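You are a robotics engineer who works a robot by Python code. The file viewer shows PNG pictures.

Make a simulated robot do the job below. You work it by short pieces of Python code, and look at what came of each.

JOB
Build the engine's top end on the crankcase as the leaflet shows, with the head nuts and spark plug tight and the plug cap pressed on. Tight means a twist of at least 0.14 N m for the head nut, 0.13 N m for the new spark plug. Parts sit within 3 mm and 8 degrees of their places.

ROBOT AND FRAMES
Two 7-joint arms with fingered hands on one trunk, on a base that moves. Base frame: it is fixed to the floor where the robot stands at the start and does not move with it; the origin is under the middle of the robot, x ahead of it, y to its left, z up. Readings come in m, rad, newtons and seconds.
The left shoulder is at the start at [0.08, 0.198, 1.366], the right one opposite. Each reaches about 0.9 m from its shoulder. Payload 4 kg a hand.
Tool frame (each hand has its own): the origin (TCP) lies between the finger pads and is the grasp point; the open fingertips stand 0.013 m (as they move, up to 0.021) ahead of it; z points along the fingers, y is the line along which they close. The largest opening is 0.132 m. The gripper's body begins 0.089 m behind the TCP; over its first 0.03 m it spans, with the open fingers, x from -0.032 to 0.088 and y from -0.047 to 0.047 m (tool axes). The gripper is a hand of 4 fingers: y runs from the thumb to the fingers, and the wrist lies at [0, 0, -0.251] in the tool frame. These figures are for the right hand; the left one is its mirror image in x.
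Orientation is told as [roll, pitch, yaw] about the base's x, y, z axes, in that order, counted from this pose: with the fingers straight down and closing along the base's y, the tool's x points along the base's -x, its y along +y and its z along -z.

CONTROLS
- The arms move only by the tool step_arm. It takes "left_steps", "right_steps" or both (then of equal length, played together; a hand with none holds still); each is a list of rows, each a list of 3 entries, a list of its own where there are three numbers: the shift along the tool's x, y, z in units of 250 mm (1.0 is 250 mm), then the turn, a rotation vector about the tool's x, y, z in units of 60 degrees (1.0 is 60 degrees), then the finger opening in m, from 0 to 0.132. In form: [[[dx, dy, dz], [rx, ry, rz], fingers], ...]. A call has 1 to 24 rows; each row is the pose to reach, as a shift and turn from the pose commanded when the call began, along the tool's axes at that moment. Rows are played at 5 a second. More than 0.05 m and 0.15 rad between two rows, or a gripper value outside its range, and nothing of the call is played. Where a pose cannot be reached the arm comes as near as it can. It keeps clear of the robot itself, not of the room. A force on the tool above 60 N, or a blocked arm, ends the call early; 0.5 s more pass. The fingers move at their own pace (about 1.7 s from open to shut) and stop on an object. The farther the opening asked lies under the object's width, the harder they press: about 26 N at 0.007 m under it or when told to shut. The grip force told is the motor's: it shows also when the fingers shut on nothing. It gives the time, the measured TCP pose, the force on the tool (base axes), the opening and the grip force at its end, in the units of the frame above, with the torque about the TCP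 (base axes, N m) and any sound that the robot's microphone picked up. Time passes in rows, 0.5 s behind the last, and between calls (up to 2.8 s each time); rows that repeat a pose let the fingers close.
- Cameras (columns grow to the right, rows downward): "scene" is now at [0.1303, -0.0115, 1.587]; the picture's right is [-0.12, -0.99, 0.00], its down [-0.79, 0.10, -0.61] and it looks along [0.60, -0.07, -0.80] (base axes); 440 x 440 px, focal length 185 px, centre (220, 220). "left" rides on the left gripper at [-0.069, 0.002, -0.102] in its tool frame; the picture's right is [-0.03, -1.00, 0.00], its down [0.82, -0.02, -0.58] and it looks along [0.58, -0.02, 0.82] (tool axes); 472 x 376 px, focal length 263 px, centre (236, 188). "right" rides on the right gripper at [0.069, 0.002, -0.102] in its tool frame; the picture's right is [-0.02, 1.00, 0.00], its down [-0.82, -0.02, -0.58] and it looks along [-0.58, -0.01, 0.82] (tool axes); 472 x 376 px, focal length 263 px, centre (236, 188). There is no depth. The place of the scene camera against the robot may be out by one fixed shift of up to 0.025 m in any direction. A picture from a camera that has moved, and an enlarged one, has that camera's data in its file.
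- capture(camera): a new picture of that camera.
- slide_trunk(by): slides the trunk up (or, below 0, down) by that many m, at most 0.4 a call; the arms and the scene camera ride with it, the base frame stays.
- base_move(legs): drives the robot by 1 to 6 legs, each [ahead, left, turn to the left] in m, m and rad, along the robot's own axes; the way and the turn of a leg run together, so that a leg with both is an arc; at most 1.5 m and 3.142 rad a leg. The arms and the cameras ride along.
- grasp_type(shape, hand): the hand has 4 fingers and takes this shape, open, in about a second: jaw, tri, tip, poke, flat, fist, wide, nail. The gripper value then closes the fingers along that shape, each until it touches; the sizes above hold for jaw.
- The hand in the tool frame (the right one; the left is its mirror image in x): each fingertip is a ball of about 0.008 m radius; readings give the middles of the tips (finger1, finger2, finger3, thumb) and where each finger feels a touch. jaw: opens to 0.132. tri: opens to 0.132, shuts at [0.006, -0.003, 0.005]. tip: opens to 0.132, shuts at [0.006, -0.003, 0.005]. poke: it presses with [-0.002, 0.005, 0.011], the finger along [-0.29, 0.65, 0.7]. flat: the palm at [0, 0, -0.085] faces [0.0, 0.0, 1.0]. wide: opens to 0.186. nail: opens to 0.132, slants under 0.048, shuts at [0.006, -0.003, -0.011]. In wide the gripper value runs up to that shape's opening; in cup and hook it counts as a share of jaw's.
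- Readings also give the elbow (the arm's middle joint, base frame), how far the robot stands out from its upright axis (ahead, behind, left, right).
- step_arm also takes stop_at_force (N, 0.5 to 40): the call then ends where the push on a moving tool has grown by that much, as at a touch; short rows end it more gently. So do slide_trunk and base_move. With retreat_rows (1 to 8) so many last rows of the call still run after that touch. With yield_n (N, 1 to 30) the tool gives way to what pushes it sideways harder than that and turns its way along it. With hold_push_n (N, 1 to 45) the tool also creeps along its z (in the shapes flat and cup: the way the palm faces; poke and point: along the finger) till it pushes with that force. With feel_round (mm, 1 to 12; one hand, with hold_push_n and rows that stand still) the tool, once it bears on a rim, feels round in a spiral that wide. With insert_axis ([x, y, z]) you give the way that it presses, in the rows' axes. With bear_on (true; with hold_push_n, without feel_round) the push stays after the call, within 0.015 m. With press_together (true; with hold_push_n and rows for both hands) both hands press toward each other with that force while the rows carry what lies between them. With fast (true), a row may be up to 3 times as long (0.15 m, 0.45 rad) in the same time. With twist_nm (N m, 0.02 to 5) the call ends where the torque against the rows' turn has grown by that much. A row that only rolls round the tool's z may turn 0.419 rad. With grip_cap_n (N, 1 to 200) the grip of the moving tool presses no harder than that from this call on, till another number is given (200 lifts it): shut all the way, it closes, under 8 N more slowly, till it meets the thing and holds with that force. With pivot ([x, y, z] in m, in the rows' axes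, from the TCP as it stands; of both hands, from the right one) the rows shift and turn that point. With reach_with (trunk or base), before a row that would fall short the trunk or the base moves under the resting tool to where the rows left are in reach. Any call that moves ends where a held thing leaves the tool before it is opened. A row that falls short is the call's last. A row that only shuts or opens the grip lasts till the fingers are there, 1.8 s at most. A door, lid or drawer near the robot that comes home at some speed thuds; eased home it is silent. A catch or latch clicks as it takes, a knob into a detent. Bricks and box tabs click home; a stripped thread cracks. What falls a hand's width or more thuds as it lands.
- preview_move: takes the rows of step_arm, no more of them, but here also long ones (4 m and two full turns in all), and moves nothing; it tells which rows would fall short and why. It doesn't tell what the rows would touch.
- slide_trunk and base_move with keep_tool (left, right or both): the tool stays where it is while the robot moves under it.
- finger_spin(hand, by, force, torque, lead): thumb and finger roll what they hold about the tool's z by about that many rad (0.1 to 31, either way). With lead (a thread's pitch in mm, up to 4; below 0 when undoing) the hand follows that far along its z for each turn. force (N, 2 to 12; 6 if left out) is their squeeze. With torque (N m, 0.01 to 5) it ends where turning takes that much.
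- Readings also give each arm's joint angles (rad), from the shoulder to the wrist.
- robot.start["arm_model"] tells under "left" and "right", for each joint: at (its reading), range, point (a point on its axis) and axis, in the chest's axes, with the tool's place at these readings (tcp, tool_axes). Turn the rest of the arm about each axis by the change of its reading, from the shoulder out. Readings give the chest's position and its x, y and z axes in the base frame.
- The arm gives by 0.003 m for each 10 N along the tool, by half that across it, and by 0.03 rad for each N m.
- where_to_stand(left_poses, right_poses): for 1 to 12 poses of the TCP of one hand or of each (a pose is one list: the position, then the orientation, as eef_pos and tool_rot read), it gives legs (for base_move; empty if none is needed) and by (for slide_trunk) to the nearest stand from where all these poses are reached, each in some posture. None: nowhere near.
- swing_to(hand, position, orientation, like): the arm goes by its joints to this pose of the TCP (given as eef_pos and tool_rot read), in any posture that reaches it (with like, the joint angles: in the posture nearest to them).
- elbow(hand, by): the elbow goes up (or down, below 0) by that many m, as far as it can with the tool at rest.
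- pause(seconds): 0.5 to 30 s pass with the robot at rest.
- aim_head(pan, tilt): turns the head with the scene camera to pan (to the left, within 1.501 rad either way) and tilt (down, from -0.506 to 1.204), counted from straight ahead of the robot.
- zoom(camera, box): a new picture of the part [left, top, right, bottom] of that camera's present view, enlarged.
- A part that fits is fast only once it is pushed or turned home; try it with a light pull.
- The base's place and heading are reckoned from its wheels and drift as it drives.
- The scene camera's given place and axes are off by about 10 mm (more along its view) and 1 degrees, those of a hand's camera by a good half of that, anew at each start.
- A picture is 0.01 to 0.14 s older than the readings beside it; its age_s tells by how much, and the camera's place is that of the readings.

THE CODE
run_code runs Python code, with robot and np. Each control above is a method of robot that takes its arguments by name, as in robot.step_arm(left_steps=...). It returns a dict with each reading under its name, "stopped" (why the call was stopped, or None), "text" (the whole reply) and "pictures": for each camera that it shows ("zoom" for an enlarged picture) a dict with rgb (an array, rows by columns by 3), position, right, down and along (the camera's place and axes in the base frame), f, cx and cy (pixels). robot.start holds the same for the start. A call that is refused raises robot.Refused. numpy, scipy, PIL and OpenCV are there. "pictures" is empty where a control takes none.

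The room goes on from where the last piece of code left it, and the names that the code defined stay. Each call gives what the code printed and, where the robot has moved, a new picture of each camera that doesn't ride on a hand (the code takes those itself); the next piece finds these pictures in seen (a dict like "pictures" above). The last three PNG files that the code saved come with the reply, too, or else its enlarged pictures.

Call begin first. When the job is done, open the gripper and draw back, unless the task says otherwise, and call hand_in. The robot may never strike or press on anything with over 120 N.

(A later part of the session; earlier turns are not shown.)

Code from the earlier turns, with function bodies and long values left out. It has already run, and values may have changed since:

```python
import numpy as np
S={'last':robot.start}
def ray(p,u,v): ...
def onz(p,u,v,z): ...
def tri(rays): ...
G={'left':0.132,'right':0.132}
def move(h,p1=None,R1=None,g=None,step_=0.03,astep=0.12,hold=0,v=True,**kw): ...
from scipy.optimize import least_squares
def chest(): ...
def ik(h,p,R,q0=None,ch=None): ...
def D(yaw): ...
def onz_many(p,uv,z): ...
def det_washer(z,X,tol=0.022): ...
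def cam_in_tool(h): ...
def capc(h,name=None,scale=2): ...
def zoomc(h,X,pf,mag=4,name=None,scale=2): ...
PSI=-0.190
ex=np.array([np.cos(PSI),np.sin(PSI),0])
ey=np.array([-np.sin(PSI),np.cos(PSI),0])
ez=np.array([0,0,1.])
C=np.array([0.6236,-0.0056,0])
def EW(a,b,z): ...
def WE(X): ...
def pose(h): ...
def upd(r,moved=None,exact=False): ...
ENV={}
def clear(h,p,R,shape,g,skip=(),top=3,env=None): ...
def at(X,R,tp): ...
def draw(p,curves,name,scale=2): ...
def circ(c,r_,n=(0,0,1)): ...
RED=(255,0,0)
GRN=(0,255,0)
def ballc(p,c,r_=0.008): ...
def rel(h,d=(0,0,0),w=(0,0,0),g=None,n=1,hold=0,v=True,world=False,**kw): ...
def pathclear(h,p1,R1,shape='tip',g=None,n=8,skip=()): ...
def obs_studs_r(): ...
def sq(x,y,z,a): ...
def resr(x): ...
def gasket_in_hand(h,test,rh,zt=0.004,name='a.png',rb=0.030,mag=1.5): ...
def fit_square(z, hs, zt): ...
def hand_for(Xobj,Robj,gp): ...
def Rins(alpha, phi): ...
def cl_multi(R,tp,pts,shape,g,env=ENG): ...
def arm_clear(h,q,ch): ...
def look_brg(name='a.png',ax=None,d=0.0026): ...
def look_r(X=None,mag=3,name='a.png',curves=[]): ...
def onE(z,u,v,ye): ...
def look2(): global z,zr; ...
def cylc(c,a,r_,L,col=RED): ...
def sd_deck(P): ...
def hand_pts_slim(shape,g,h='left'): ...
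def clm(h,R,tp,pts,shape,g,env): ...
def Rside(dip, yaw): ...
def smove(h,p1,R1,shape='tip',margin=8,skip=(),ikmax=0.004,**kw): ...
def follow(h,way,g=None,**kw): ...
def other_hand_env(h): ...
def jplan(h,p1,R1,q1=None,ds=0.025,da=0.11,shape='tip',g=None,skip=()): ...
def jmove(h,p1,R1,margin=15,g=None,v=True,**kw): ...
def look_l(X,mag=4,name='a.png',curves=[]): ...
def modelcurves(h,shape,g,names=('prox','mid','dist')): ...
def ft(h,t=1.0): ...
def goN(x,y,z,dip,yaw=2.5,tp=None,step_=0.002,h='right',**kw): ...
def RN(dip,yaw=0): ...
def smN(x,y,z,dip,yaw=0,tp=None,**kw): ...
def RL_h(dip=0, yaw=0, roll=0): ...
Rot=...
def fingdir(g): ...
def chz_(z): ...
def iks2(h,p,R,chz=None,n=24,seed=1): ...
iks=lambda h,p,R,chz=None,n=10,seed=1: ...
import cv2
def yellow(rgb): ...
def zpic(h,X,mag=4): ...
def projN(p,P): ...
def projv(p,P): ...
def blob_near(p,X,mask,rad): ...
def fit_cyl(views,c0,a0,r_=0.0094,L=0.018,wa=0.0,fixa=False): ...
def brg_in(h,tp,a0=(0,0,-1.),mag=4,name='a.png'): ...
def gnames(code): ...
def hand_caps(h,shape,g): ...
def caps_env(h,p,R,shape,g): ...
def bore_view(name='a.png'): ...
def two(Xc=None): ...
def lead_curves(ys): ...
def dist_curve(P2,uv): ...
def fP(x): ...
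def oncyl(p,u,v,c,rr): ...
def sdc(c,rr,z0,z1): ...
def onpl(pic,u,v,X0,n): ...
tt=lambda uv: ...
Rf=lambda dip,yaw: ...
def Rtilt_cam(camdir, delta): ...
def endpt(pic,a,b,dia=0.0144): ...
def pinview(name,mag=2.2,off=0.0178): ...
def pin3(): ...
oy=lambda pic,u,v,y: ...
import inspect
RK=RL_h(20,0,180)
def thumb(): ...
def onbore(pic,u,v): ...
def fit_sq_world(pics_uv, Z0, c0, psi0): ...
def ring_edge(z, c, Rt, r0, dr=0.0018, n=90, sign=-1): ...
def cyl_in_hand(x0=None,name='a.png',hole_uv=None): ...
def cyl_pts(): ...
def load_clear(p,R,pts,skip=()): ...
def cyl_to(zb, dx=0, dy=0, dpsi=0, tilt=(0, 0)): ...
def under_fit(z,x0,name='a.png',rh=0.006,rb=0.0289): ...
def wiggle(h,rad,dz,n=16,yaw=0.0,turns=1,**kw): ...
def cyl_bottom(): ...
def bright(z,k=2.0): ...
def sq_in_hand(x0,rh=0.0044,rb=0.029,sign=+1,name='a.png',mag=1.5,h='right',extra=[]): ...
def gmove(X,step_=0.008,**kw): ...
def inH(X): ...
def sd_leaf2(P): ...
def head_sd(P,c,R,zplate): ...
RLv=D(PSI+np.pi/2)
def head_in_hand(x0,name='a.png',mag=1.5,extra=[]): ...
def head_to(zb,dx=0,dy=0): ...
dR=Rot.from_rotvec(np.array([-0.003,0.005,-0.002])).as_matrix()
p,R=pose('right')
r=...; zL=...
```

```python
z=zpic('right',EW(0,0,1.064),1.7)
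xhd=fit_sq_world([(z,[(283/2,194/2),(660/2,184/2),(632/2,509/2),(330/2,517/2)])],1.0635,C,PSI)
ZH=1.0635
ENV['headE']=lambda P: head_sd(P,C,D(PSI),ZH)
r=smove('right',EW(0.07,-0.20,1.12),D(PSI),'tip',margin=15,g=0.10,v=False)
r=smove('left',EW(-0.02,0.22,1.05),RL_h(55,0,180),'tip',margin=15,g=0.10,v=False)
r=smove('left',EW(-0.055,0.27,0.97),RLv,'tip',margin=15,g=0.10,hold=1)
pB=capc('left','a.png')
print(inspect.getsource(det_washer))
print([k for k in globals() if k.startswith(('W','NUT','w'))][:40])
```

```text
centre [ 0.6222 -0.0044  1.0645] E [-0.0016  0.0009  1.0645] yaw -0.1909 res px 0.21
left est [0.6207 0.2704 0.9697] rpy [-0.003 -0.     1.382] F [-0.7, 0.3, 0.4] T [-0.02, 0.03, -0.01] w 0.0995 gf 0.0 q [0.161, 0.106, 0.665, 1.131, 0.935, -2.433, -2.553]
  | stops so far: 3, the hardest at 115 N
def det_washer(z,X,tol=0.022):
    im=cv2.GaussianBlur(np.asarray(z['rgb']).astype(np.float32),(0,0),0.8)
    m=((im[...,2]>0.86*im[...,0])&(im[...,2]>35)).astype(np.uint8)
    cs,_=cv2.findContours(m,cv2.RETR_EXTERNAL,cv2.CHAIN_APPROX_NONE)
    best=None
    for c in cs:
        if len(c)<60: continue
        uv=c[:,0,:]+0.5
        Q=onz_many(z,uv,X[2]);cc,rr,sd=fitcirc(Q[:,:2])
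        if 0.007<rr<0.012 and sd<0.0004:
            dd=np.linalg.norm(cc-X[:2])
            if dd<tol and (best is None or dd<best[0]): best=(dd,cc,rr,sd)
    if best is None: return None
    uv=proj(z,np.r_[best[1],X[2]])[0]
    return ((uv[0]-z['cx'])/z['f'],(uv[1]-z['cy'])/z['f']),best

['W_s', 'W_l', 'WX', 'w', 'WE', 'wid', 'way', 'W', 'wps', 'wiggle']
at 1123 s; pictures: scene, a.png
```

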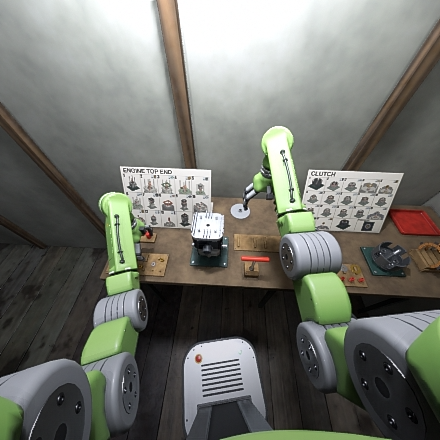

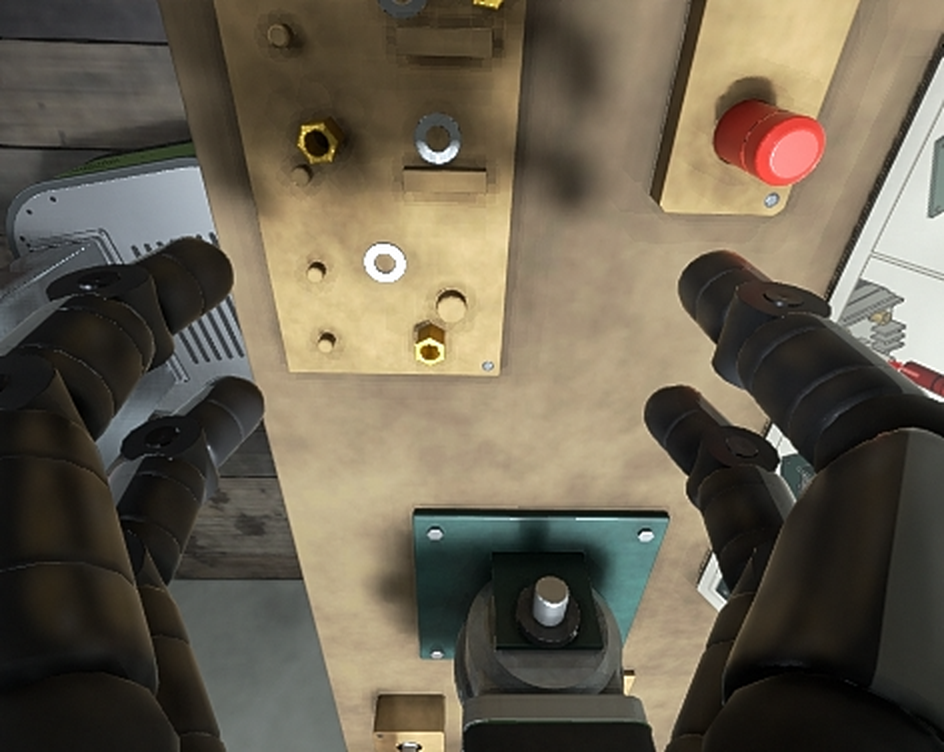

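```python
r=smove('left',EW(-0.065,0.345,0.965),RLv,'tip',margin=15,g=0.11,hold=1)
pB2=capc('left');zB=zoomc('left',EW(-0.075,0.32,0.86),pB2,1.5)
WS=[np.array(a) for a in [(0.5855,0.255,0.859),(0.6175,0.2997,0.859),(0.6147,0.347,0.859),(0.6346,0.3743,0.867)]]
NS=[np.array(a) for a in [(0.5976,0.2152,0.871),(0.576,0.3072,0.871),(0.5989,0.3894,0.871),(0.6429,0.3436,0.871)]]
draw(zB,[(circ(w_,0.009),RED) for w_ in WS]+[(circ(n_,0.004),GRN) for n_ in NS],'a.png')
print(np.round([WE(w_) for w_ in WS],4),np.round([WE(n_) for n_ in NS],4))
g_=np.array([(a,b,0.8645) for a in np.arange(-0.14,0,0.001) for b in np.arange(0.19,0.45,0.001)]);W_=np.array([EW(*x) for x in g_])
for k in ['rail0','rail1','rail2','rail3','bigpeg','peg0','peg1','peg2','peg3','peg4','peg5']:
    m=ENV[k](W_)<0
    print(k,(g_[m].min(0),g_[m].max(0)) if m.any() else None)
```

```text
left est [0.6246 0.3456 0.9646] rpy [-0.002  0.     1.382] F [-0.5, 0.5, 0.1] T [0.01, 0.02, 0.02] w 0.1097 gf 0.0 q [0.312, 0.213, 0.578, 1.079, 0.89, -2.368, -2.751]
  | stops so far: 3, the hardest at 115 N
[[-0.0866  0.2487  0.859 ]
 [-0.0636  0.2987  0.859 ]
 [-0.0753  0.3446  0.859 ]
 [-0.0609  0.3751  0.867 ]] [[-0.0672  0.2119  0.871 ]
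 [-0.1058  0.2982  0.871 ]
 [-0.0989  0.3832  0.871 ]
 [-0.047   0.3466  0.871 ]]
rail0 (array([-0.077 ,  0.281 ,  0.8645]), array([-0.046 ,  0.288 ,  0.8645]))
rail1 (array([-0.077 ,  0.326 ,  0.8645]), array([-0.046 ,  0.333 ,  0.8645]))
rail2 (array([-0.077 ,  0.371 ,  0.8645]), array([-0.046 ,  0.378 ,  0.8645]))
rail3 (array([-0.077 ,  0.417 ,  0.8645]), array([-0.046 ,  0.424 ,  0.8645]))
bigpeg None
peg0 None
peg1 None
peg2 None
peg3 None
peg4 None
peg5 None
at 1124 s; pictures: scene, a.png
```

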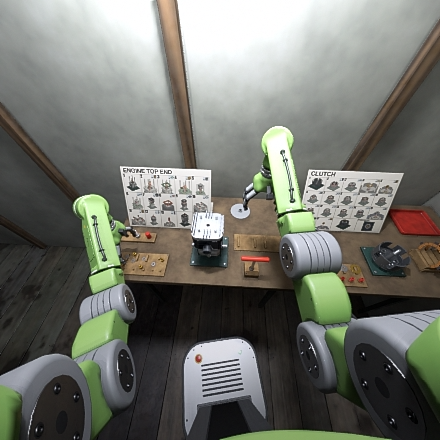

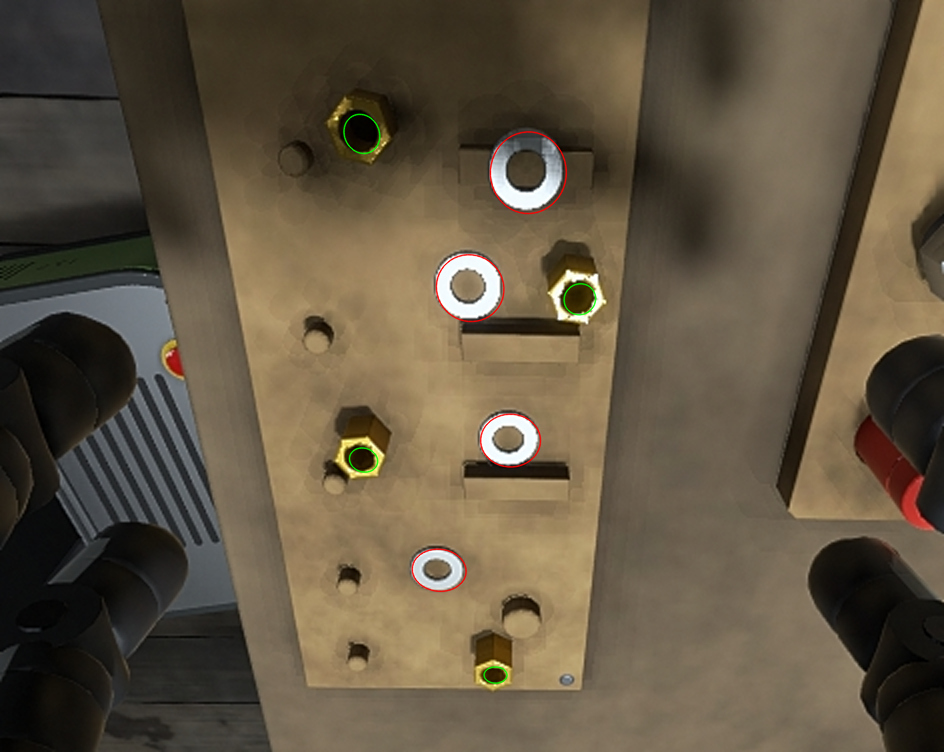

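```python
ENV.pop('rail3',None);ENV.pop('peg5',None)
for i,w_ in enumerate(WS): ENV['w%d'%i]=sdc(w_,0.009,w_[2]-0.002,w_[2])
tpLB=np.array([0.018,0,-0.011]);tpLA=np.array([-0.018,0,-0.011])
def pick_search(X,zc,skip,gs,tilts=(0,),top=6):
    out=[]
    for nm,tp in (('B',tpLB),('A',tpLA)):
        for yaw in np.radians(np.arange(-100,125,7.5)):
            for tl in tilts:
                R=D(PSI+yaw)@Rot.from_rotvec([0,np.radians(tl)*(1 if nm=='A' else -1),0]).as_matrix()
                p=at(np.array([X[0],X[1],zc]),R,tp)
                c=min(clear('left',p,R,'nail',g,skip,1)[0] for g in gs)
                out.append((c[0],nm,round(np.degrees(yaw),1),tl,c[1:]))
    out.sort(key=lambda a:-a[0]);return out[:top]
for i,w_ in enumerate(WS):
    print(i);
    for o in pick_search(w_,w_[2]+0.006,('board','table','w%d'%i)+(('rail2',) if i==3 else ()),(0.026,0.016)): print('  ',o)
R=D(0)@Rot.from_rotvec([0,-0.2,0]).as_matrix();print(R@tpLB,R@tpLA)
```

```text
0
   (0.4, 'A', np.float64(-55.0), 0, ('n2', 'dist'))
   (-0.8, 'A', np.float64(-2.5), 0, ('n2', 'mid'))
   (-1.7, 'A', np.float64(5.0), 0, ('peg0', 'dist'))
   (-2.0, 'A', np.float64(-47.5), 0, ('n2', 'dist'))
   (-2.5, 'B', np.float64(117.5), 0, ('rail0', 'dist'))
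   (-2.5, 'A', np.float64(-62.5), 0, ('rail0', 'dist'))
1
   (-3.4, 'B', np.float64(-70.0), 0, ('rail0', 'dist'))
   (-3.4, 'A', np.float64(110.0), 0, ('rail0', 'dist'))
   (-4.1, 'B', np.float64(72.5), 0, ('rail0', 'dist'))
   (-4.1, 'A', np.float64(72.5), 0, ('rail0', 'dist'))
   (-5.4, 'B', np.float64(-62.5), 0, ('rail0', 'dist'))
   (-5.4, 'A', np.float64(117.5), 0, ('rail0', 'dist'))
2
   (-3.5, 'A', np.float64(-55.0), 0, ('peg4', 'dist'))
   (-3.7, 'B', np.float64(-47.5), 0, ('w3', 'dist'))
   (-3.8, 'B', np.float64(-55.0), 0, ('rail1', 'dist'))
   (-4.4, 'A', np.float64(-47.5), 0, ('n3', 'dist'))
   (-5.0, 'A', np.float64(72.5), 0, ('n4', 'dist'))
   (-5.3, 'B', np.float64(-62.5), 0, ('n2', 'mid'))
3
   (3.1, 'B', np.float64(102.5), 0, ('n3', 'dist'))
   (3.1, 'A', np.float64(-77.5), 0, ('n3', 'dist'))
   (2.5, 'B', np.float64(-10.0), 0, ('n4', 'dist'))
   (2.0, 'B', np.float64(110.0), 0, ('n3', 'dist'))
   (2.0, 'A', np.float64(-70.0), 0, ('n3', 'dist'))
   (1.4, 'B', np.float64(57.5), 0, ('n3', 'dist'))
[-0.0198  0.      0.0072] [0.0155 0.     0.0144]
at 1124 s; pictures: none, as the robot has not moved
```

```python
Robs=RN(5);tcam,Rcam=cam_in_tool('right')
pobs=EW(0,-0.225,1.135)-Robs@tcam;print(WE(pobs),[(np.round(q,2).tolist(),c_) for q,c_ in iks('right',pobs,Robs)])
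r=jmove('right',pobs,Robs,margin=20,g=0.11)
r=robot.grasp_type(shape='nail',hand='left');upd(r);G['left']=0.132
r=smove('left',EW(-0.02,0.20,1.06),RLv,'nail',margin=15,g=0.022,v=False)
r=smove('left',EW(0.0,0.15,1.11),RLv,'nail',margin=15,g=0.022,v=False)
r=smove('left',at(EW(0,0.0,1.125),RLv,tpLB),RLv,'nail',margin=15,g=0.022,hold=1)
print(r['left_fingertips'])
z=zpic('right',EW(0,0.0,1.125),7);draw(bright(z,1.6),[(ballc(z,pose('left')[0]+pose('left')[1]@np.array(t_)),GRN) for t_ in r['left_fingertips'][1:3]],'a.png');zN=z
capc('left','b.png')
```

```text
[-0.0023 -0.132   1.0621] [([0.44, -0.11, 1.21, 0.17, 2.21, -2.23, 0.47], (121, 'wrench', 3))]
Traceback (most recent call last):
  File "code287", line 3, in <module>
    r=jmove('right',pobs,Robs,margin=20,g=0.11)
  File "code101", line 31, in jmove
    if cl[0]<margin: raise RuntimeError('jpath not clear %s'%(cl,))
                     ^^^^^^^^^^^^^^^^^^^^^^^^^^^^^^^^^^^^^^^^^^^^^^
RuntimeError: jpath not clear (17.9, 'headE', 'dist')
at 1124 s; pictures: none, as the robot has not moved
```

```python
r=jmove('right',pobs-ey*0.05+ez*0.01,Robs,margin=25,g=0.11)
r=smove('right',pobs,Robs,'tip',margin=20,g=0.11)
r=robot.grasp_type(shape='nail',hand='left');upd(r);G['left']=0.132
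r=smove('left',EW(-0.02,0.20,1.06),RLv,'nail',margin=15,g=0.022,v=False)
r=smove('left',EW(0.0,0.15,1.11),RLv,'nail',margin=15,g=0.022,v=False)
r=smove('left',at(EW(0,0.0,1.125),RLv,tpLB),RLv,'nail',margin=15,g=0.022,hold=1)
print(r['left_fingertips'])
z=zpic('right',EW(0,0.0,1.125),7);draw(bright(z,1.6),[(ballc(z,pose('left')[0]+pose('left')[1]@np.array(t_)),GRN) for t_ in r['left_fingertips'][1:3]],'a.png');zN=z
capc('left','b.png')
```

```text
right est [ 0.5864 -0.1843  1.0737] rpy [-0.008  1.484 -1.771] F [0.1, 0.8, 0.0] T [-0.03, -0.01, 0.01] w 0.1094 gf 0.1 q [0.553, -0.084, 1.234, 0.182, 2.335, -2.442, 0.654]
  | stops so far: 3, the hardest at 115 N
right est [ 0.5961 -0.1348  1.0625] rpy [-0.001  1.483 -1.764] F [0.2, 0.1, -0.3] T [0.01, 0.0, 0.03] w 0.1094 gf 0.1 q [0.442, -0.168, 1.232, 0.293, 2.243, -2.257, 0.571]
  | stops so far: 3, the hardest at 115 N
left est [0.6262 0.0127 1.1142] rpy [-0.001 -0.001  1.377] F [0.6, -0.5, 0.1] T [0.0, -0.02, 0.03] w 0.0221 gf 0.1 q [-0.377, 0.185, 1.314, 0.469, 1.042, -2.576, -1.915]
  | stops so far: 3, the hardest at 115 N
[[-0.0174, 0.0187, -0.0107], [0.0183, 0.02, -0.0113], [0.0183, -0.0198, -0.0104], [-0.018, -0.0193, -0.0112]]
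at 1135 s; pictures: scene, a.png, b.png
```

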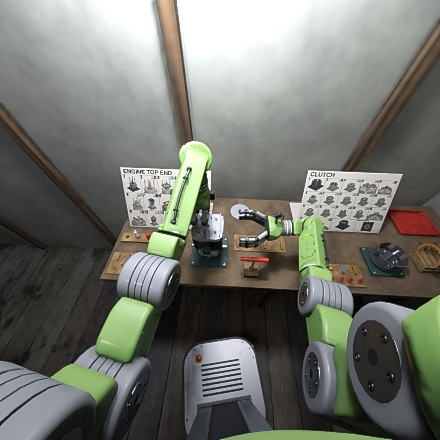

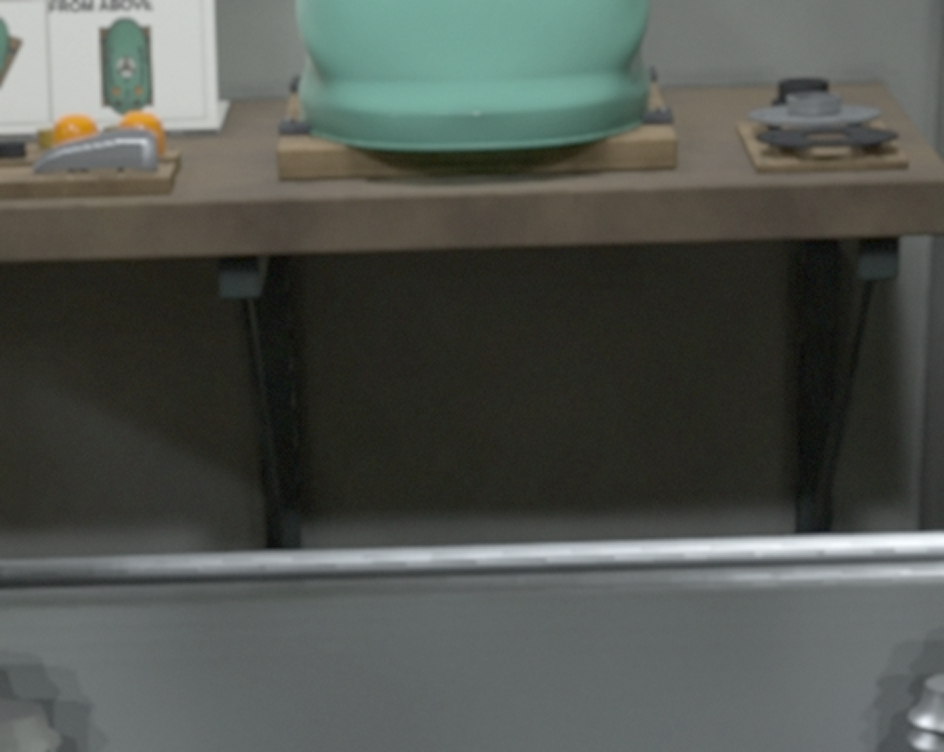

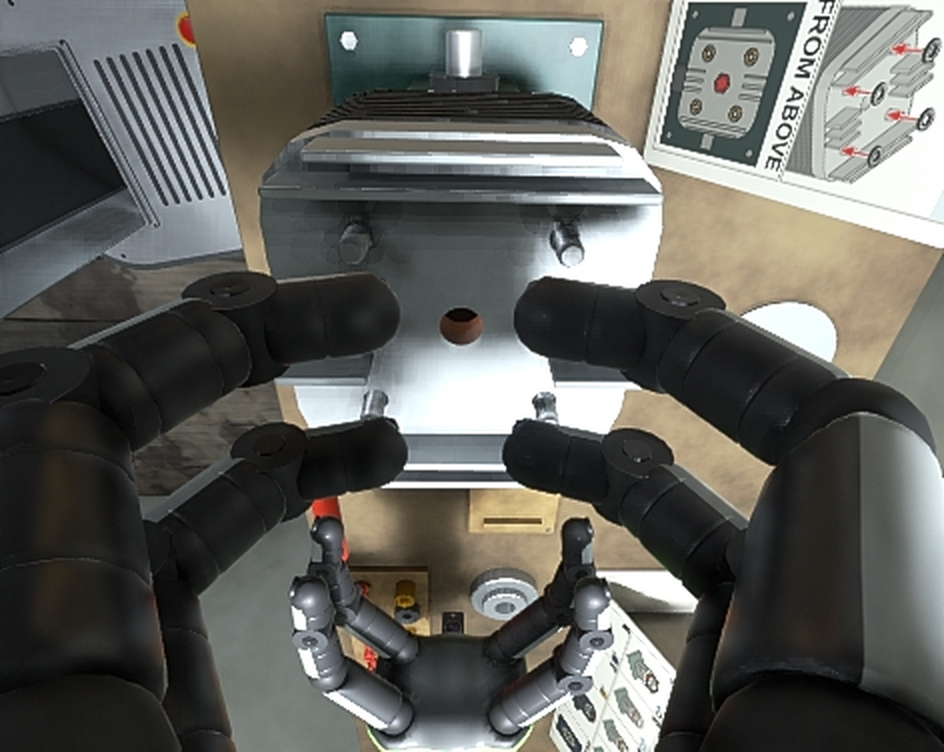

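```python
Robs=RN(-5);pobs=EW(0,-0.225,1.125)-Robs@tcam
print(WE(pobs),pathclear('right',pobs,Robs,'tip',0.11))
r=smove('right',pobs,Robs,'tip',margin=20,g=0.11)
r=smove('left',at(EW(0,0.0,1.10),RLv,tpLB),RLv,'nail',margin=8,g=0.022,hold=1,step_=0.01)
z=zpic('right',EW(0,0.0,1.10),6);draw(bright(z,1.8),[(ballc(z,pose('left')[0]+pose('left')[1]@np.array(t_)),GRN) for t_ in r['left_fingertips'][1:3]],'a.png');zN=z
```

```text
[-0.0023 -0.1207  1.0694] ((46.2, 'headE', 'dist'), np.float64(0.0001))
right est [ 0.5986 -0.1242  1.0696] rpy [3.139 1.484 1.379] F [0.0, -1.0, 0.2] T [0.02, -0.04, 0.02] w 0.1094 gf 0.1 q [0.417, -0.03, 0.93, 0.351, 2.416, -2.29, 0.522]
  | stops so far: 3, the hardest at 115 N
left est [0.6277 0.0118 1.0892] rpy [0.001 0.002 1.381] F [0.0, -0.6, 0.1] T [-0.02, -0.01, -0.02] w 0.0221 gf 0.0 q [-0.374, 0.182, 1.23, 0.52, 0.993, -2.503, -1.963]
  | stops so far: 3, the hardest at 115 N
at 1137 s; pictures: scene, a.png
```

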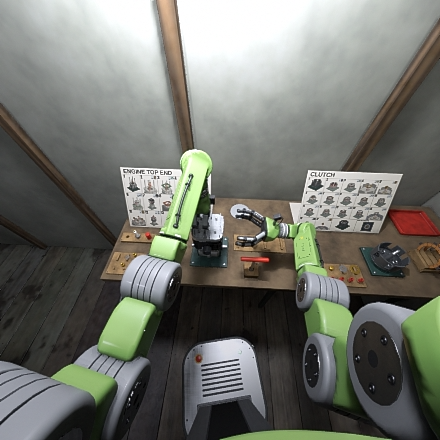

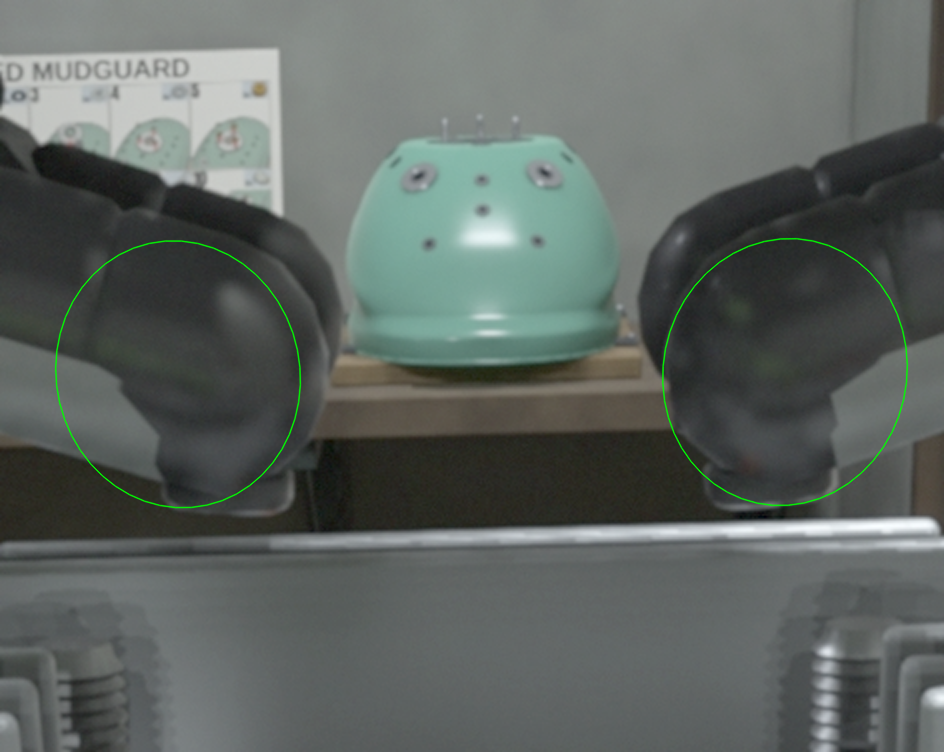

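```python
def lgo(X,R,g=None,tp=None,margin=5,skip=(),**kw):
    tp=tpLB if tp is None else tp
    return smove('left',at(X,R,tp),R,'nail',margin=margin,skip=skip,g=G['left'] if g is None else g,**kw)
def lpt(tp=None):
    p,R=pose('left');return p+R@(tpLB if tp is None else tp)
def see_washer(X,name='a.png',mag=5,h='left'):
    z=zpic(h,X,mag)
    im=np.asarray(z['rgb']).astype(np.float32);im=cv2.GaussianBlur(im,(0,0),0.8)
    zz=dict(z);zz['rgb']=np.repeat((np.clip(im[...,2]/(im[...,0]+3),0.4,1.0)*250)[...,None],3,2)
    c=np.array(X,float)
    for dr in (0.003,0.0015):
        uv=ring_edge(zz,c,np.eye(3),0.009,dr,60,-1);Q=onz_many(z,uv,c[2])
        s=least_squares(lambda x:(np.linalg.norm(Q[:,:2]-x,axis=1)-0.009)*1000,c[:2],loss='cauchy',f_scale=0.15,x_scale=1e-3);c=np.r_[s.x,c[2]]
    print('washer',np.round(WE(c),4),len(uv),np.round(np.median(np.abs(s.fun)),2))
    p,R=pose('left')
    if name: draw(z,[(circ(c,0.009),RED)]+[(ballc(z,p+R@np.array(t_)),GRN) for t_ in S['last']['left_fingertips']],name)
    return c
r=lgo(EW(0,0.03,1.125),RLv,v=False);r=lgo(EW(-0.02,0.16,1.11),RLv,v=False)
Rw3=D(PSI+np.radians(102.5))
r=lgo(WS[3]+ez*0.07,Rw3,g=0.03,v=False)
r=lgo(WS[3]+ez*0.022,Rw3,g=0.03,hold=1,step_=0.015)
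WS[3]=see_washer(WS[3]);print(WE(lpt()))
```

```text
left est [0.6351 0.3918 0.8782] rpy [-0.001 -0.     1.6  ] F [-0.2, 0.0, 0.4] T [-0.02, -0.03, -0.01] w 0.0278 gf 0.0 q [0.393, 0.342, 0.511, 0.667, 0.581, -1.836, -2.925]
  | stops so far: 3, the hardest at 115 N
washer [-0.0622  0.375   0.867 ] 60 0.07
[-0.0598  0.3751  0.8895]
at 1143 s; pictures: scene, a.png
```

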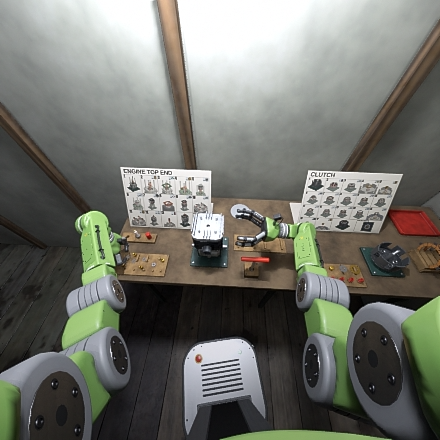

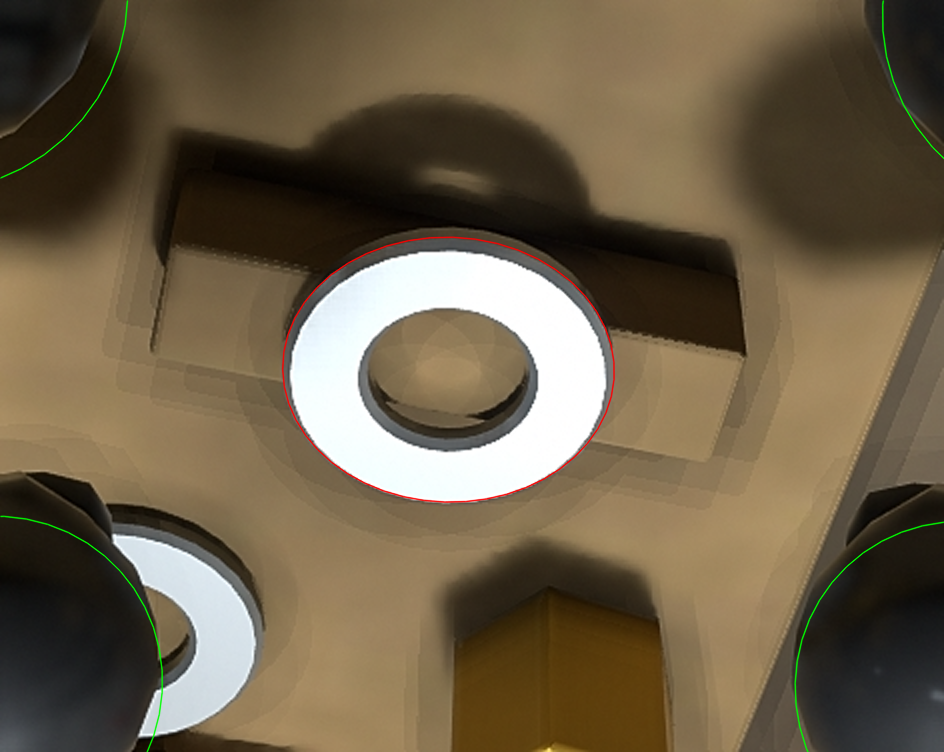

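```python
def see_washer(X,name='a.png',mag=5,h='left'):
    z=zpic(h,X,mag)
    im=np.asarray(z['rgb']).astype(np.float32);im=cv2.GaussianBlur(im,(0,0),0.8)
    zz=dict(z);zz['rgb']=np.repeat((np.clip(im[...,2]/(im[...,0]+3),0.4,1.0)*250)[...,None],3,2)
    c=np.array(X,float);c[2]-=0.0008
    for dr in (0.003,0.0015):
        uv=ring_edge(zz,c,np.eye(3),0.009,dr,60,-1);Q=onz_many(z,uv,c[2])
        s=least_squares(lambda x:(np.linalg.norm(Q[:,:2]-x,axis=1)-0.009)*1000,c[:2],loss='cauchy',f_scale=0.15,x_scale=1e-3);c=np.r_[s.x,c[2]]
    c[2]+=0.0008
    print('washer',np.round(WE(c),4),len(uv),np.round(np.median(np.abs(s.fun)),2))
    p,R=pose('left')
    if name: draw(z,[(circ(c,0.0087),RED)]+[(ballc(z,p+R@np.array(t_)),GRN) for t_ in S['last']['left_fingertips']],name)
    return c
WS[3]=see_washer(WS[3],None)
r=lgo(WS[3]+ez*0.012,Rw3,g=0.022,skip=('w3','rail2'),margin=1,hold=1,v=False)
WS[3]=see_washer(WS[3],None)
r=move('left',at(WS[3]+ez*0.0035,Rw3,tpLB),Rw3,step_=0.0007,stop_at_force=2.0,hold=1)
ft('left',0.6);print(WE(lpt()))
WS[3]=see_washer(WS[3],mag=4)
```

```text
washer [-0.0621  0.3743  0.867 ] 60 0.13
washer [-0.0614  0.3742  0.867 ] 60 0.1
left est [0.6337 0.3918 0.8637] rpy [-0.004 -0.001  1.601] F [0.1, -0.3, 0.3] T [-0.05, 0.0, -0.02] w 0.0216 gf 0.0 q [0.394, 0.361, 0.466, 0.651, 0.553, -1.777, -2.953]
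STOPPED: stopped in row 12 (left hand): the force on the tool changed by as much as was asked; the commanded pose now lies on the row's line, as far along as the tool got
  | left_touch: [-, [0.0161, 0.014, -0.003], -, -]
  | stops so far: 3, the hardest at 115 N
  | stopped in row 12 (left hand): the force on the tool changed by as much as was asked; the commanded pose now lies on the row's line, as far along as the tool got
F [ 0.32 -0.31  0.7 ] tau [-0.02, 0.01, -0.01] pos [-0.0651  0.3922  0.8641] rot [-0.004, -0.001, 1.601] w 0.0216 gf 0.1
  tips [[-0.0176, 0.0194, -0.0109], [0.0182, 0.019, -0.0113], [0.0176, -0.0193, -0.0115], [-0.0178, -0.0185, -0.0112]] [('left_touch', [None, [0.0153, 0.0138, -0.0026], None, None])]
[-0.0612  0.3746  0.8749]
washer [-0.0616  0.3737  0.867 ] 60 0.11
at 1148 s; pictures: scene, a.png
```

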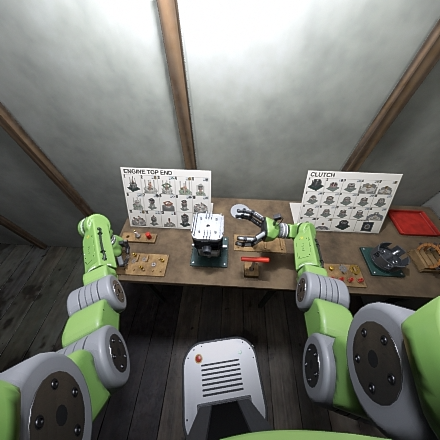

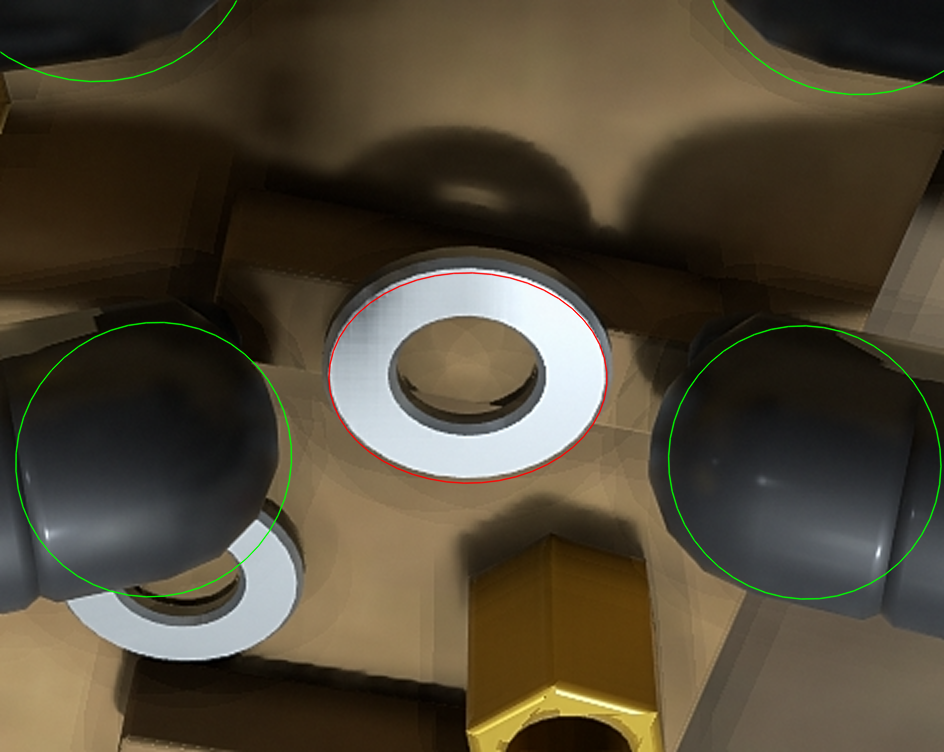

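```python
r=rel('left',g=0.0,hold=4,grip_cap_n=5,hold_push_n=2);print(r['left_fingertips'])
z=zpic('left',lpt()-ez*0.007,5);draw(bright(z,1.4),[],'b.png')
r=rel('left',[0,0,0.016],n=4,world=True,hold=1);print(r['left_fingertips'])
z=zpic('left',lpt()-ez*0.007,5);draw(bright(z,1.4),[],'a.png')
```

```text
left est [0.633  0.3917 0.8637] rpy [-0.004 -0.001  1.601] F [-0.2, 0.1, 1.9] T [-0.04, 0.01, 0.01] w 0.0029 gf 3.6 q [0.394, 0.361, 0.468, 0.651, 0.555, -1.777, -2.951]
STOPPED: stopped in row 3 (left hand): the held thing left the tool; the commanded pose is now the measured one
  | left_mean force: [0.13, -0.24, 1.9]
  | left_touch: [-, [0.0174, 0.0078, -0.0042], [0.018, -0.0082, -0.0045], -]
  | right_mean force: [0.23, 0.31, 0.17]
  | stops so far: 3, the hardest at 115 N
  | stopped in row 3 (left hand): the held thing left the tool; the commanded pose is now the measured one
[[-0.0177, 0.0042, -0.0111], [0.0181, 0.0126, -0.011], [0.0176, -0.0137, -0.0104], [-0.0194, -0.008, -0.0106]]
left est [0.6343 0.3914 0.8795] rpy [-0.004 -0.     1.601] F [0.0, 0.2, -0.4] T [-0.01, 0.0, -0.05] w 0.0 gf 5.2 q [0.393, 0.333, 0.52, 0.672, 0.583, -1.84, -2.922]
  | stops so far: 3, the hardest at 115 N
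[[-0.0177, 0.0042, -0.0111], [0.0178, 0.0078, -0.0133], [0.0181, -0.0075, -0.0131], [-0.0195, -0.0063, -0.0107]]
at 1152 s; pictures: scene, b.png, a.png
```

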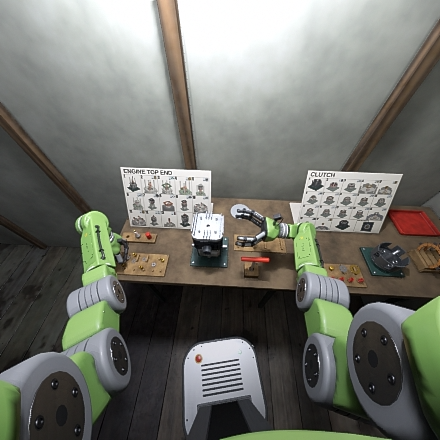

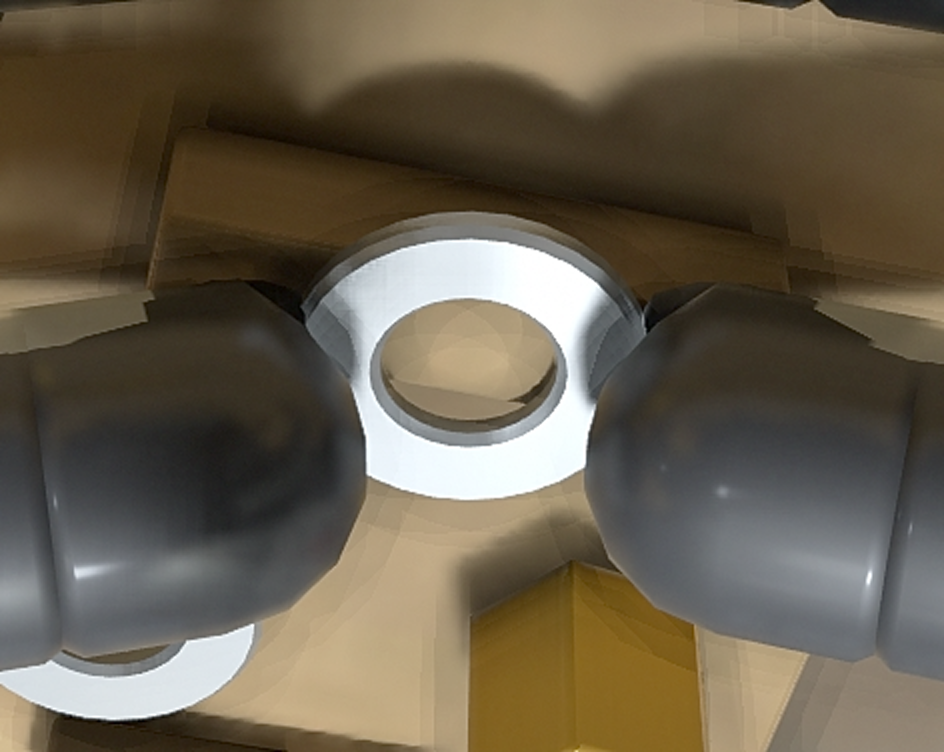

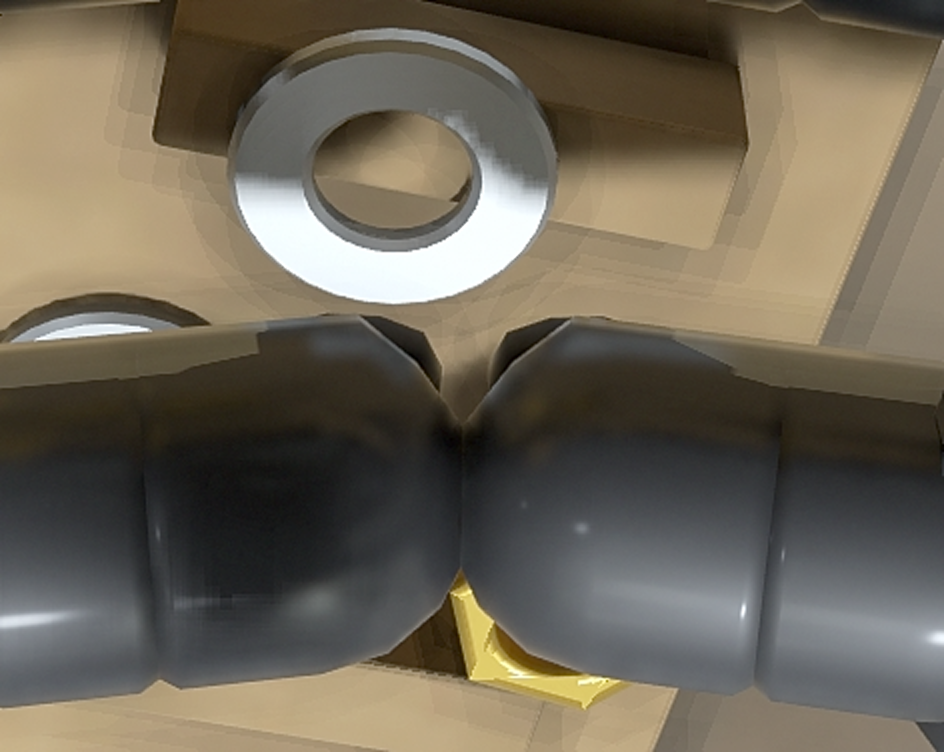

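```python
r=rel('left',[0,0,0.012],n=2,world=True,g=0.034,hold=2,v=False)
zW1=zpic('left',WS[3]-ex*0.004,6);draw(zW1,[],'a.png')
Rw3=D(PSI+np.radians(-10))
X=WS[3]-ex*0.004+ey*0.002
r=lgo(X+ez*0.035,Rw3,g=0.03,hold=1,v=False)
r=lgo(X+ez*0.02,Rw3,g=0.03,hold=1)
zW2=zpic('left',X,6);draw(zW2,[],'b.png')
```

```text
Traceback (most recent call last):
  File "code293", line 5, in <module>
    r=lgo(X+ez*0.035,Rw3,g=0.03,hold=1,v=False)
  File "code290", line 3, in lgo
    return smove('left',at(X,R,tp),R,'nail',margin=margin,skip=skip,g=G['left'] if g is None else g,**kw)
  File "code99", line 4, in smove
    if b[0]<margin or e>ikmax: raise RuntimeError('path not clear %s ik %s'%(b,e))
                               ^^^^^^^^^^^^^^^^^^^^^^^^^^^^^^^^^^^^^^^^^^^^^^^^^^^
RuntimeError: path not clear (21.0, 'block', 'prox') ik 0.3027
at 1153 s; pictures: scene, a.png
```

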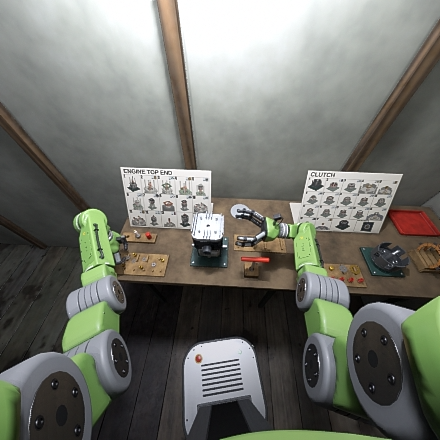

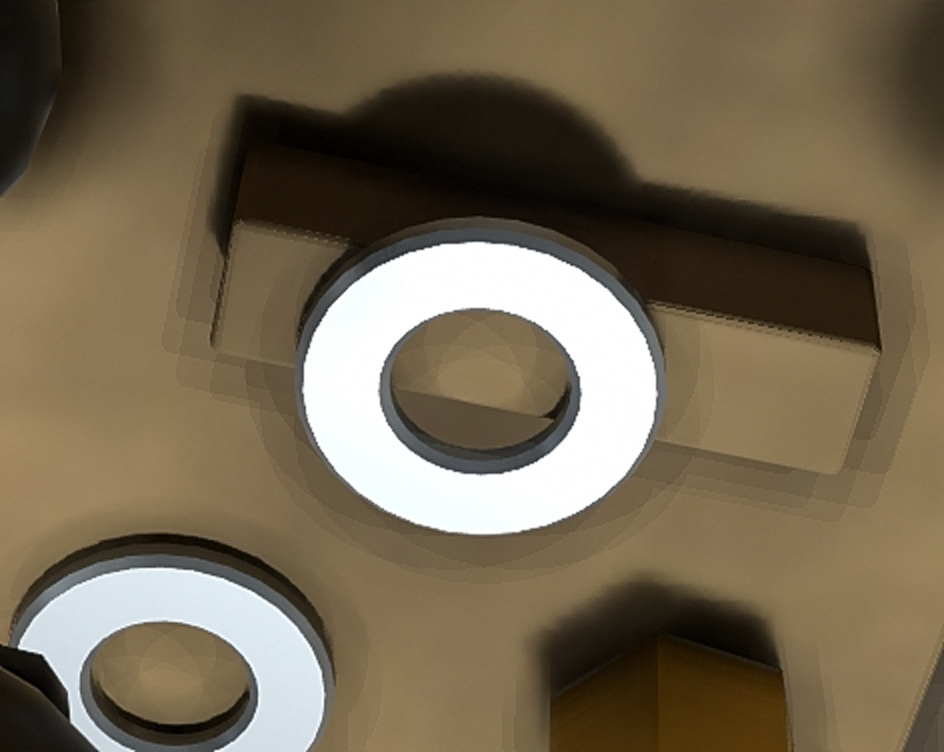

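```python
print(chest()[0],S['last']['left_joint angles'])
for yw in (102.5,70,40,10,-10,-40):
    R_=D(PSI+np.radians(yw));p_=at(X+ez*0.035,R_,tpLB)
    print(yw,np.round(p_,3),[(np.round(q,2).tolist(),c_[0]) for q,c_ in iks('left',p_,R_)],ik('left',p_,R_)[1])
```

```text
[0.0841 0.002  1.424 ] [0.391, 0.316, 0.557, 0.684, 0.604, -1.883, -2.899]
102.5 [0.63  0.394 0.891] [([0.4, 0.3, 0.56, 0.69, 0.61, -1.89, -2.9], 185)] 2.266437105261007e-05
70 [0.639 0.391 0.891] [([0.39, 0.31, 0.74, 0.42, 0.55, -1.76, 2.76], 186)] 0.07272137618266339
40 [0.646 0.384 0.891] [([0.37, 0.33, 0.79, 0.29, 0.52, -1.7, 2.23], 178)] 0.1280859934648329
10 [0.648 0.375 0.891] [([0.35, 0.33, 0.86, 0.18, 0.49, -1.65, 1.7], 175)] 0.2249461295978885
-10 [0.647 0.369 0.891] [([0.34, 0.32, 0.92, 0.12, 0.48, -1.62, 1.35], 179)] 0.3018164089226736
-40 [0.642 0.362 0.891] [([0.33, 0.29, 1.01, 0.03, 0.47, -1.58, 0.82], 180)] 0.4199709441751261
at 1153 s; pictures: none, as the robot has not moved
```

```python
Rw3=D(PSI+np.radians(170));TP=tpLA
r=lgo(X+ez*0.04,Rw3,g=0.03,tp=TP,hold=1,v=False)
r=lgo(X+ez*0.02,Rw3,g=0.03,tp=TP,hold=1)
zW2=zpic('left',X,6);draw(zW2,[],'b.png')
```

```text
left est [0.6469 0.369  0.8755] rpy [ 0.    -0.001  2.777] F [-0.6, -0.1, -0.2] T [0.0, 0.0, 0.03] w 0.0288 gf 0.1 q [0.34, 0.337, 0.607, 0.525, 0.548, -1.768, -1.726]
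  | stops so far: 3, the hardest at 115 N
at 1157 s; pictures: scene, b.png
```

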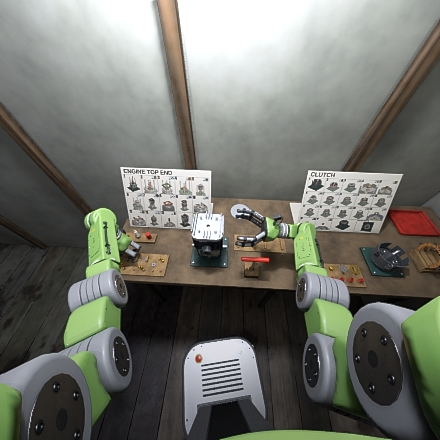

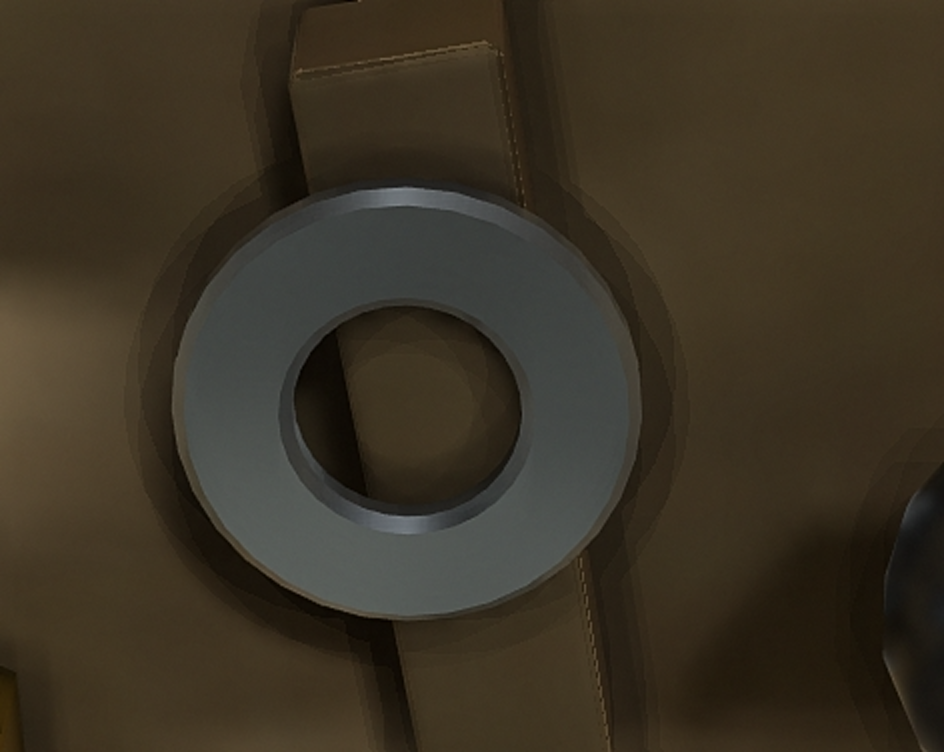

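```python
Xw,e_=tri([ray(zW1,480/2,389/2),ray(zW2,406/2,415/2)]);print(WE(Xw),e_)
print('dia',np.linalg.norm(onz(zW2,173/2,405/2,Xw[2]-0.0005)-onz(zW2,641/2,405/2,Xw[2]-0.0005)),'hole',np.linalg.norm(onz(zW2,294/2,408/2,Xw[2]-0.0005)-onz(zW2,522/2,408/2,Xw[2]-0.0005)))
for nm,a,b in [('rail c1',(233,221),(492,43)),('rail c2',(212,345),(294,75))]:
    Y,e_=tri([ray(zW1,a[0]/2,a[1]/2),ray(zW2,b[0]/2,b[1]/2)]);print(nm,WE(Y),e_)
Xw2=onz(zW2,406/2,415/2,Xw[2]);print(WE(Xw2),WE(lpt(TP)),S['last']['left_fingertips'])
```

```text
[-0.0648  0.3731  0.8674] [0.0002992454980319076, 0.00029924549803205474]
dia 0.017955495989717334 hole 0.008752766565706466
rail c1 [-0.078   0.3785  0.8655] [0.0003564145415378285, 0.0003564145415378001]
rail c2 [-0.0778  0.3711  0.8653] [0.0003313129943682903, 0.00033131299436810934]
[-0.0645  0.373   0.8674] [-0.0655  0.375   0.8868] [[-0.0183, 0.0231, -0.0111], [0.0183, 0.0229, -0.0109], [0.018, -0.0233, -0.011], [-0.0176, -0.0228, -0.0114]]
at 1157 s; pictures: none, as the robot has not moved
```

```python
Xw=np.array([Xw2[0],Xw2[1],0.8674])
r=move('left',at(np.array([Xw[0],Xw[1],0.879]),Rw3,TP),Rw3,g=0.023,step_=0.004,hold=1,v=False)
r=move('left',at(np.array([Xw[0],Xw[1],0.8727]),Rw3,TP),Rw3,step_=0.001,hold=2,stop_at_force=2.5)
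z=zpic('left',Xw,5);draw(bright(z,1.4),[(circ(Xw,0.009),RED)],'c.png')
r=rel('left',g=0.017,hold=2,grip_cap_n=3,v=False)
r=rel('left',g=0.011,hold=4,grip_cap_n=3);print(r['left_fingertips'])
z=zpic('left',Xw,5);draw(bright(z,1.4),[(circ(Xw,0.009),RED)],'b.png')
r=rel('left',[0,0,0.006],n=4,world=True,hold=2);print(r['left_fingertips'])
z=zpic('left',Xw+ez*0.006,5);draw(bright(z,1.4),[(circ(Xw+ez*0.006,0.009),RED)],'a.png')
```

```text
left est [0.6478 0.3667 0.8618] rpy [ 0.    -0.     2.777] F [-0.5, 0.7, -0.1] T [0.0, 0.01, 0.01] w 0.022 gf 0.1 q [0.339, 0.368, 0.553, 0.506, 0.524, -1.712, -1.749]
  | left_mean force: [-0.04, -0.14, -0.27]
  | right_mean force: [-0.29, -0.04, 0.17]
  | stops so far: 3, the hardest at 115 N
left est [0.648  0.367  0.8621] rpy [ 0.    -0.001  2.777] F [0.5, 0.1, 1.3] T [0.0, 0.02, 0.0] w 0.0122 gf 3.2 q [0.339, 0.368, 0.553, 0.506, 0.524, -1.714, -1.749]
  | left_mean force: [-0.3, 0.04, 0.33]
  | left_touch: [[-0.018, 0.009, -0.0044], -, -, [-0.0168, -0.0088, -0.0046]]
  | right_mean force: [-0.02, -0.07, 0.05]
  | stops so far: 3, the hardest at 115 N
[[-0.0176, 0.0136, -0.0109], [0.0183, 0.0114, -0.0122], [0.018, -0.0106, -0.0122], [-0.0181, -0.0143, -0.0104]]
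left est [0.6479 0.3672 0.8681] rpy [ 0.    -0.001  2.778] F [-1.0, 0.1, -0.9] T [-0.01, -0.01, 0.01] w 0.0107 gf 0.9 q [0.34, 0.36, 0.571, 0.511, 0.531, -1.731, -1.742]
  | left_mean force: [0.11, 0.0, -0.07]
  | left_touch: [[-0.0172, 0.0083, -0.0042], -, -, [-0.0174, -0.0089, -0.0038]]
  | right_mean force: [0.17, -0.08, -0.13]
  | stops so far: 3, the hardest at 115 N
[[-0.0179, 0.0137, -0.0094], [0.0175, 0.012, -0.0127], [0.0182, -0.0119, -0.0117], [-0.0181, -0.0143, -0.0104]]
at 1164 s; pictures: scene, c.png, b.png, a.png
```

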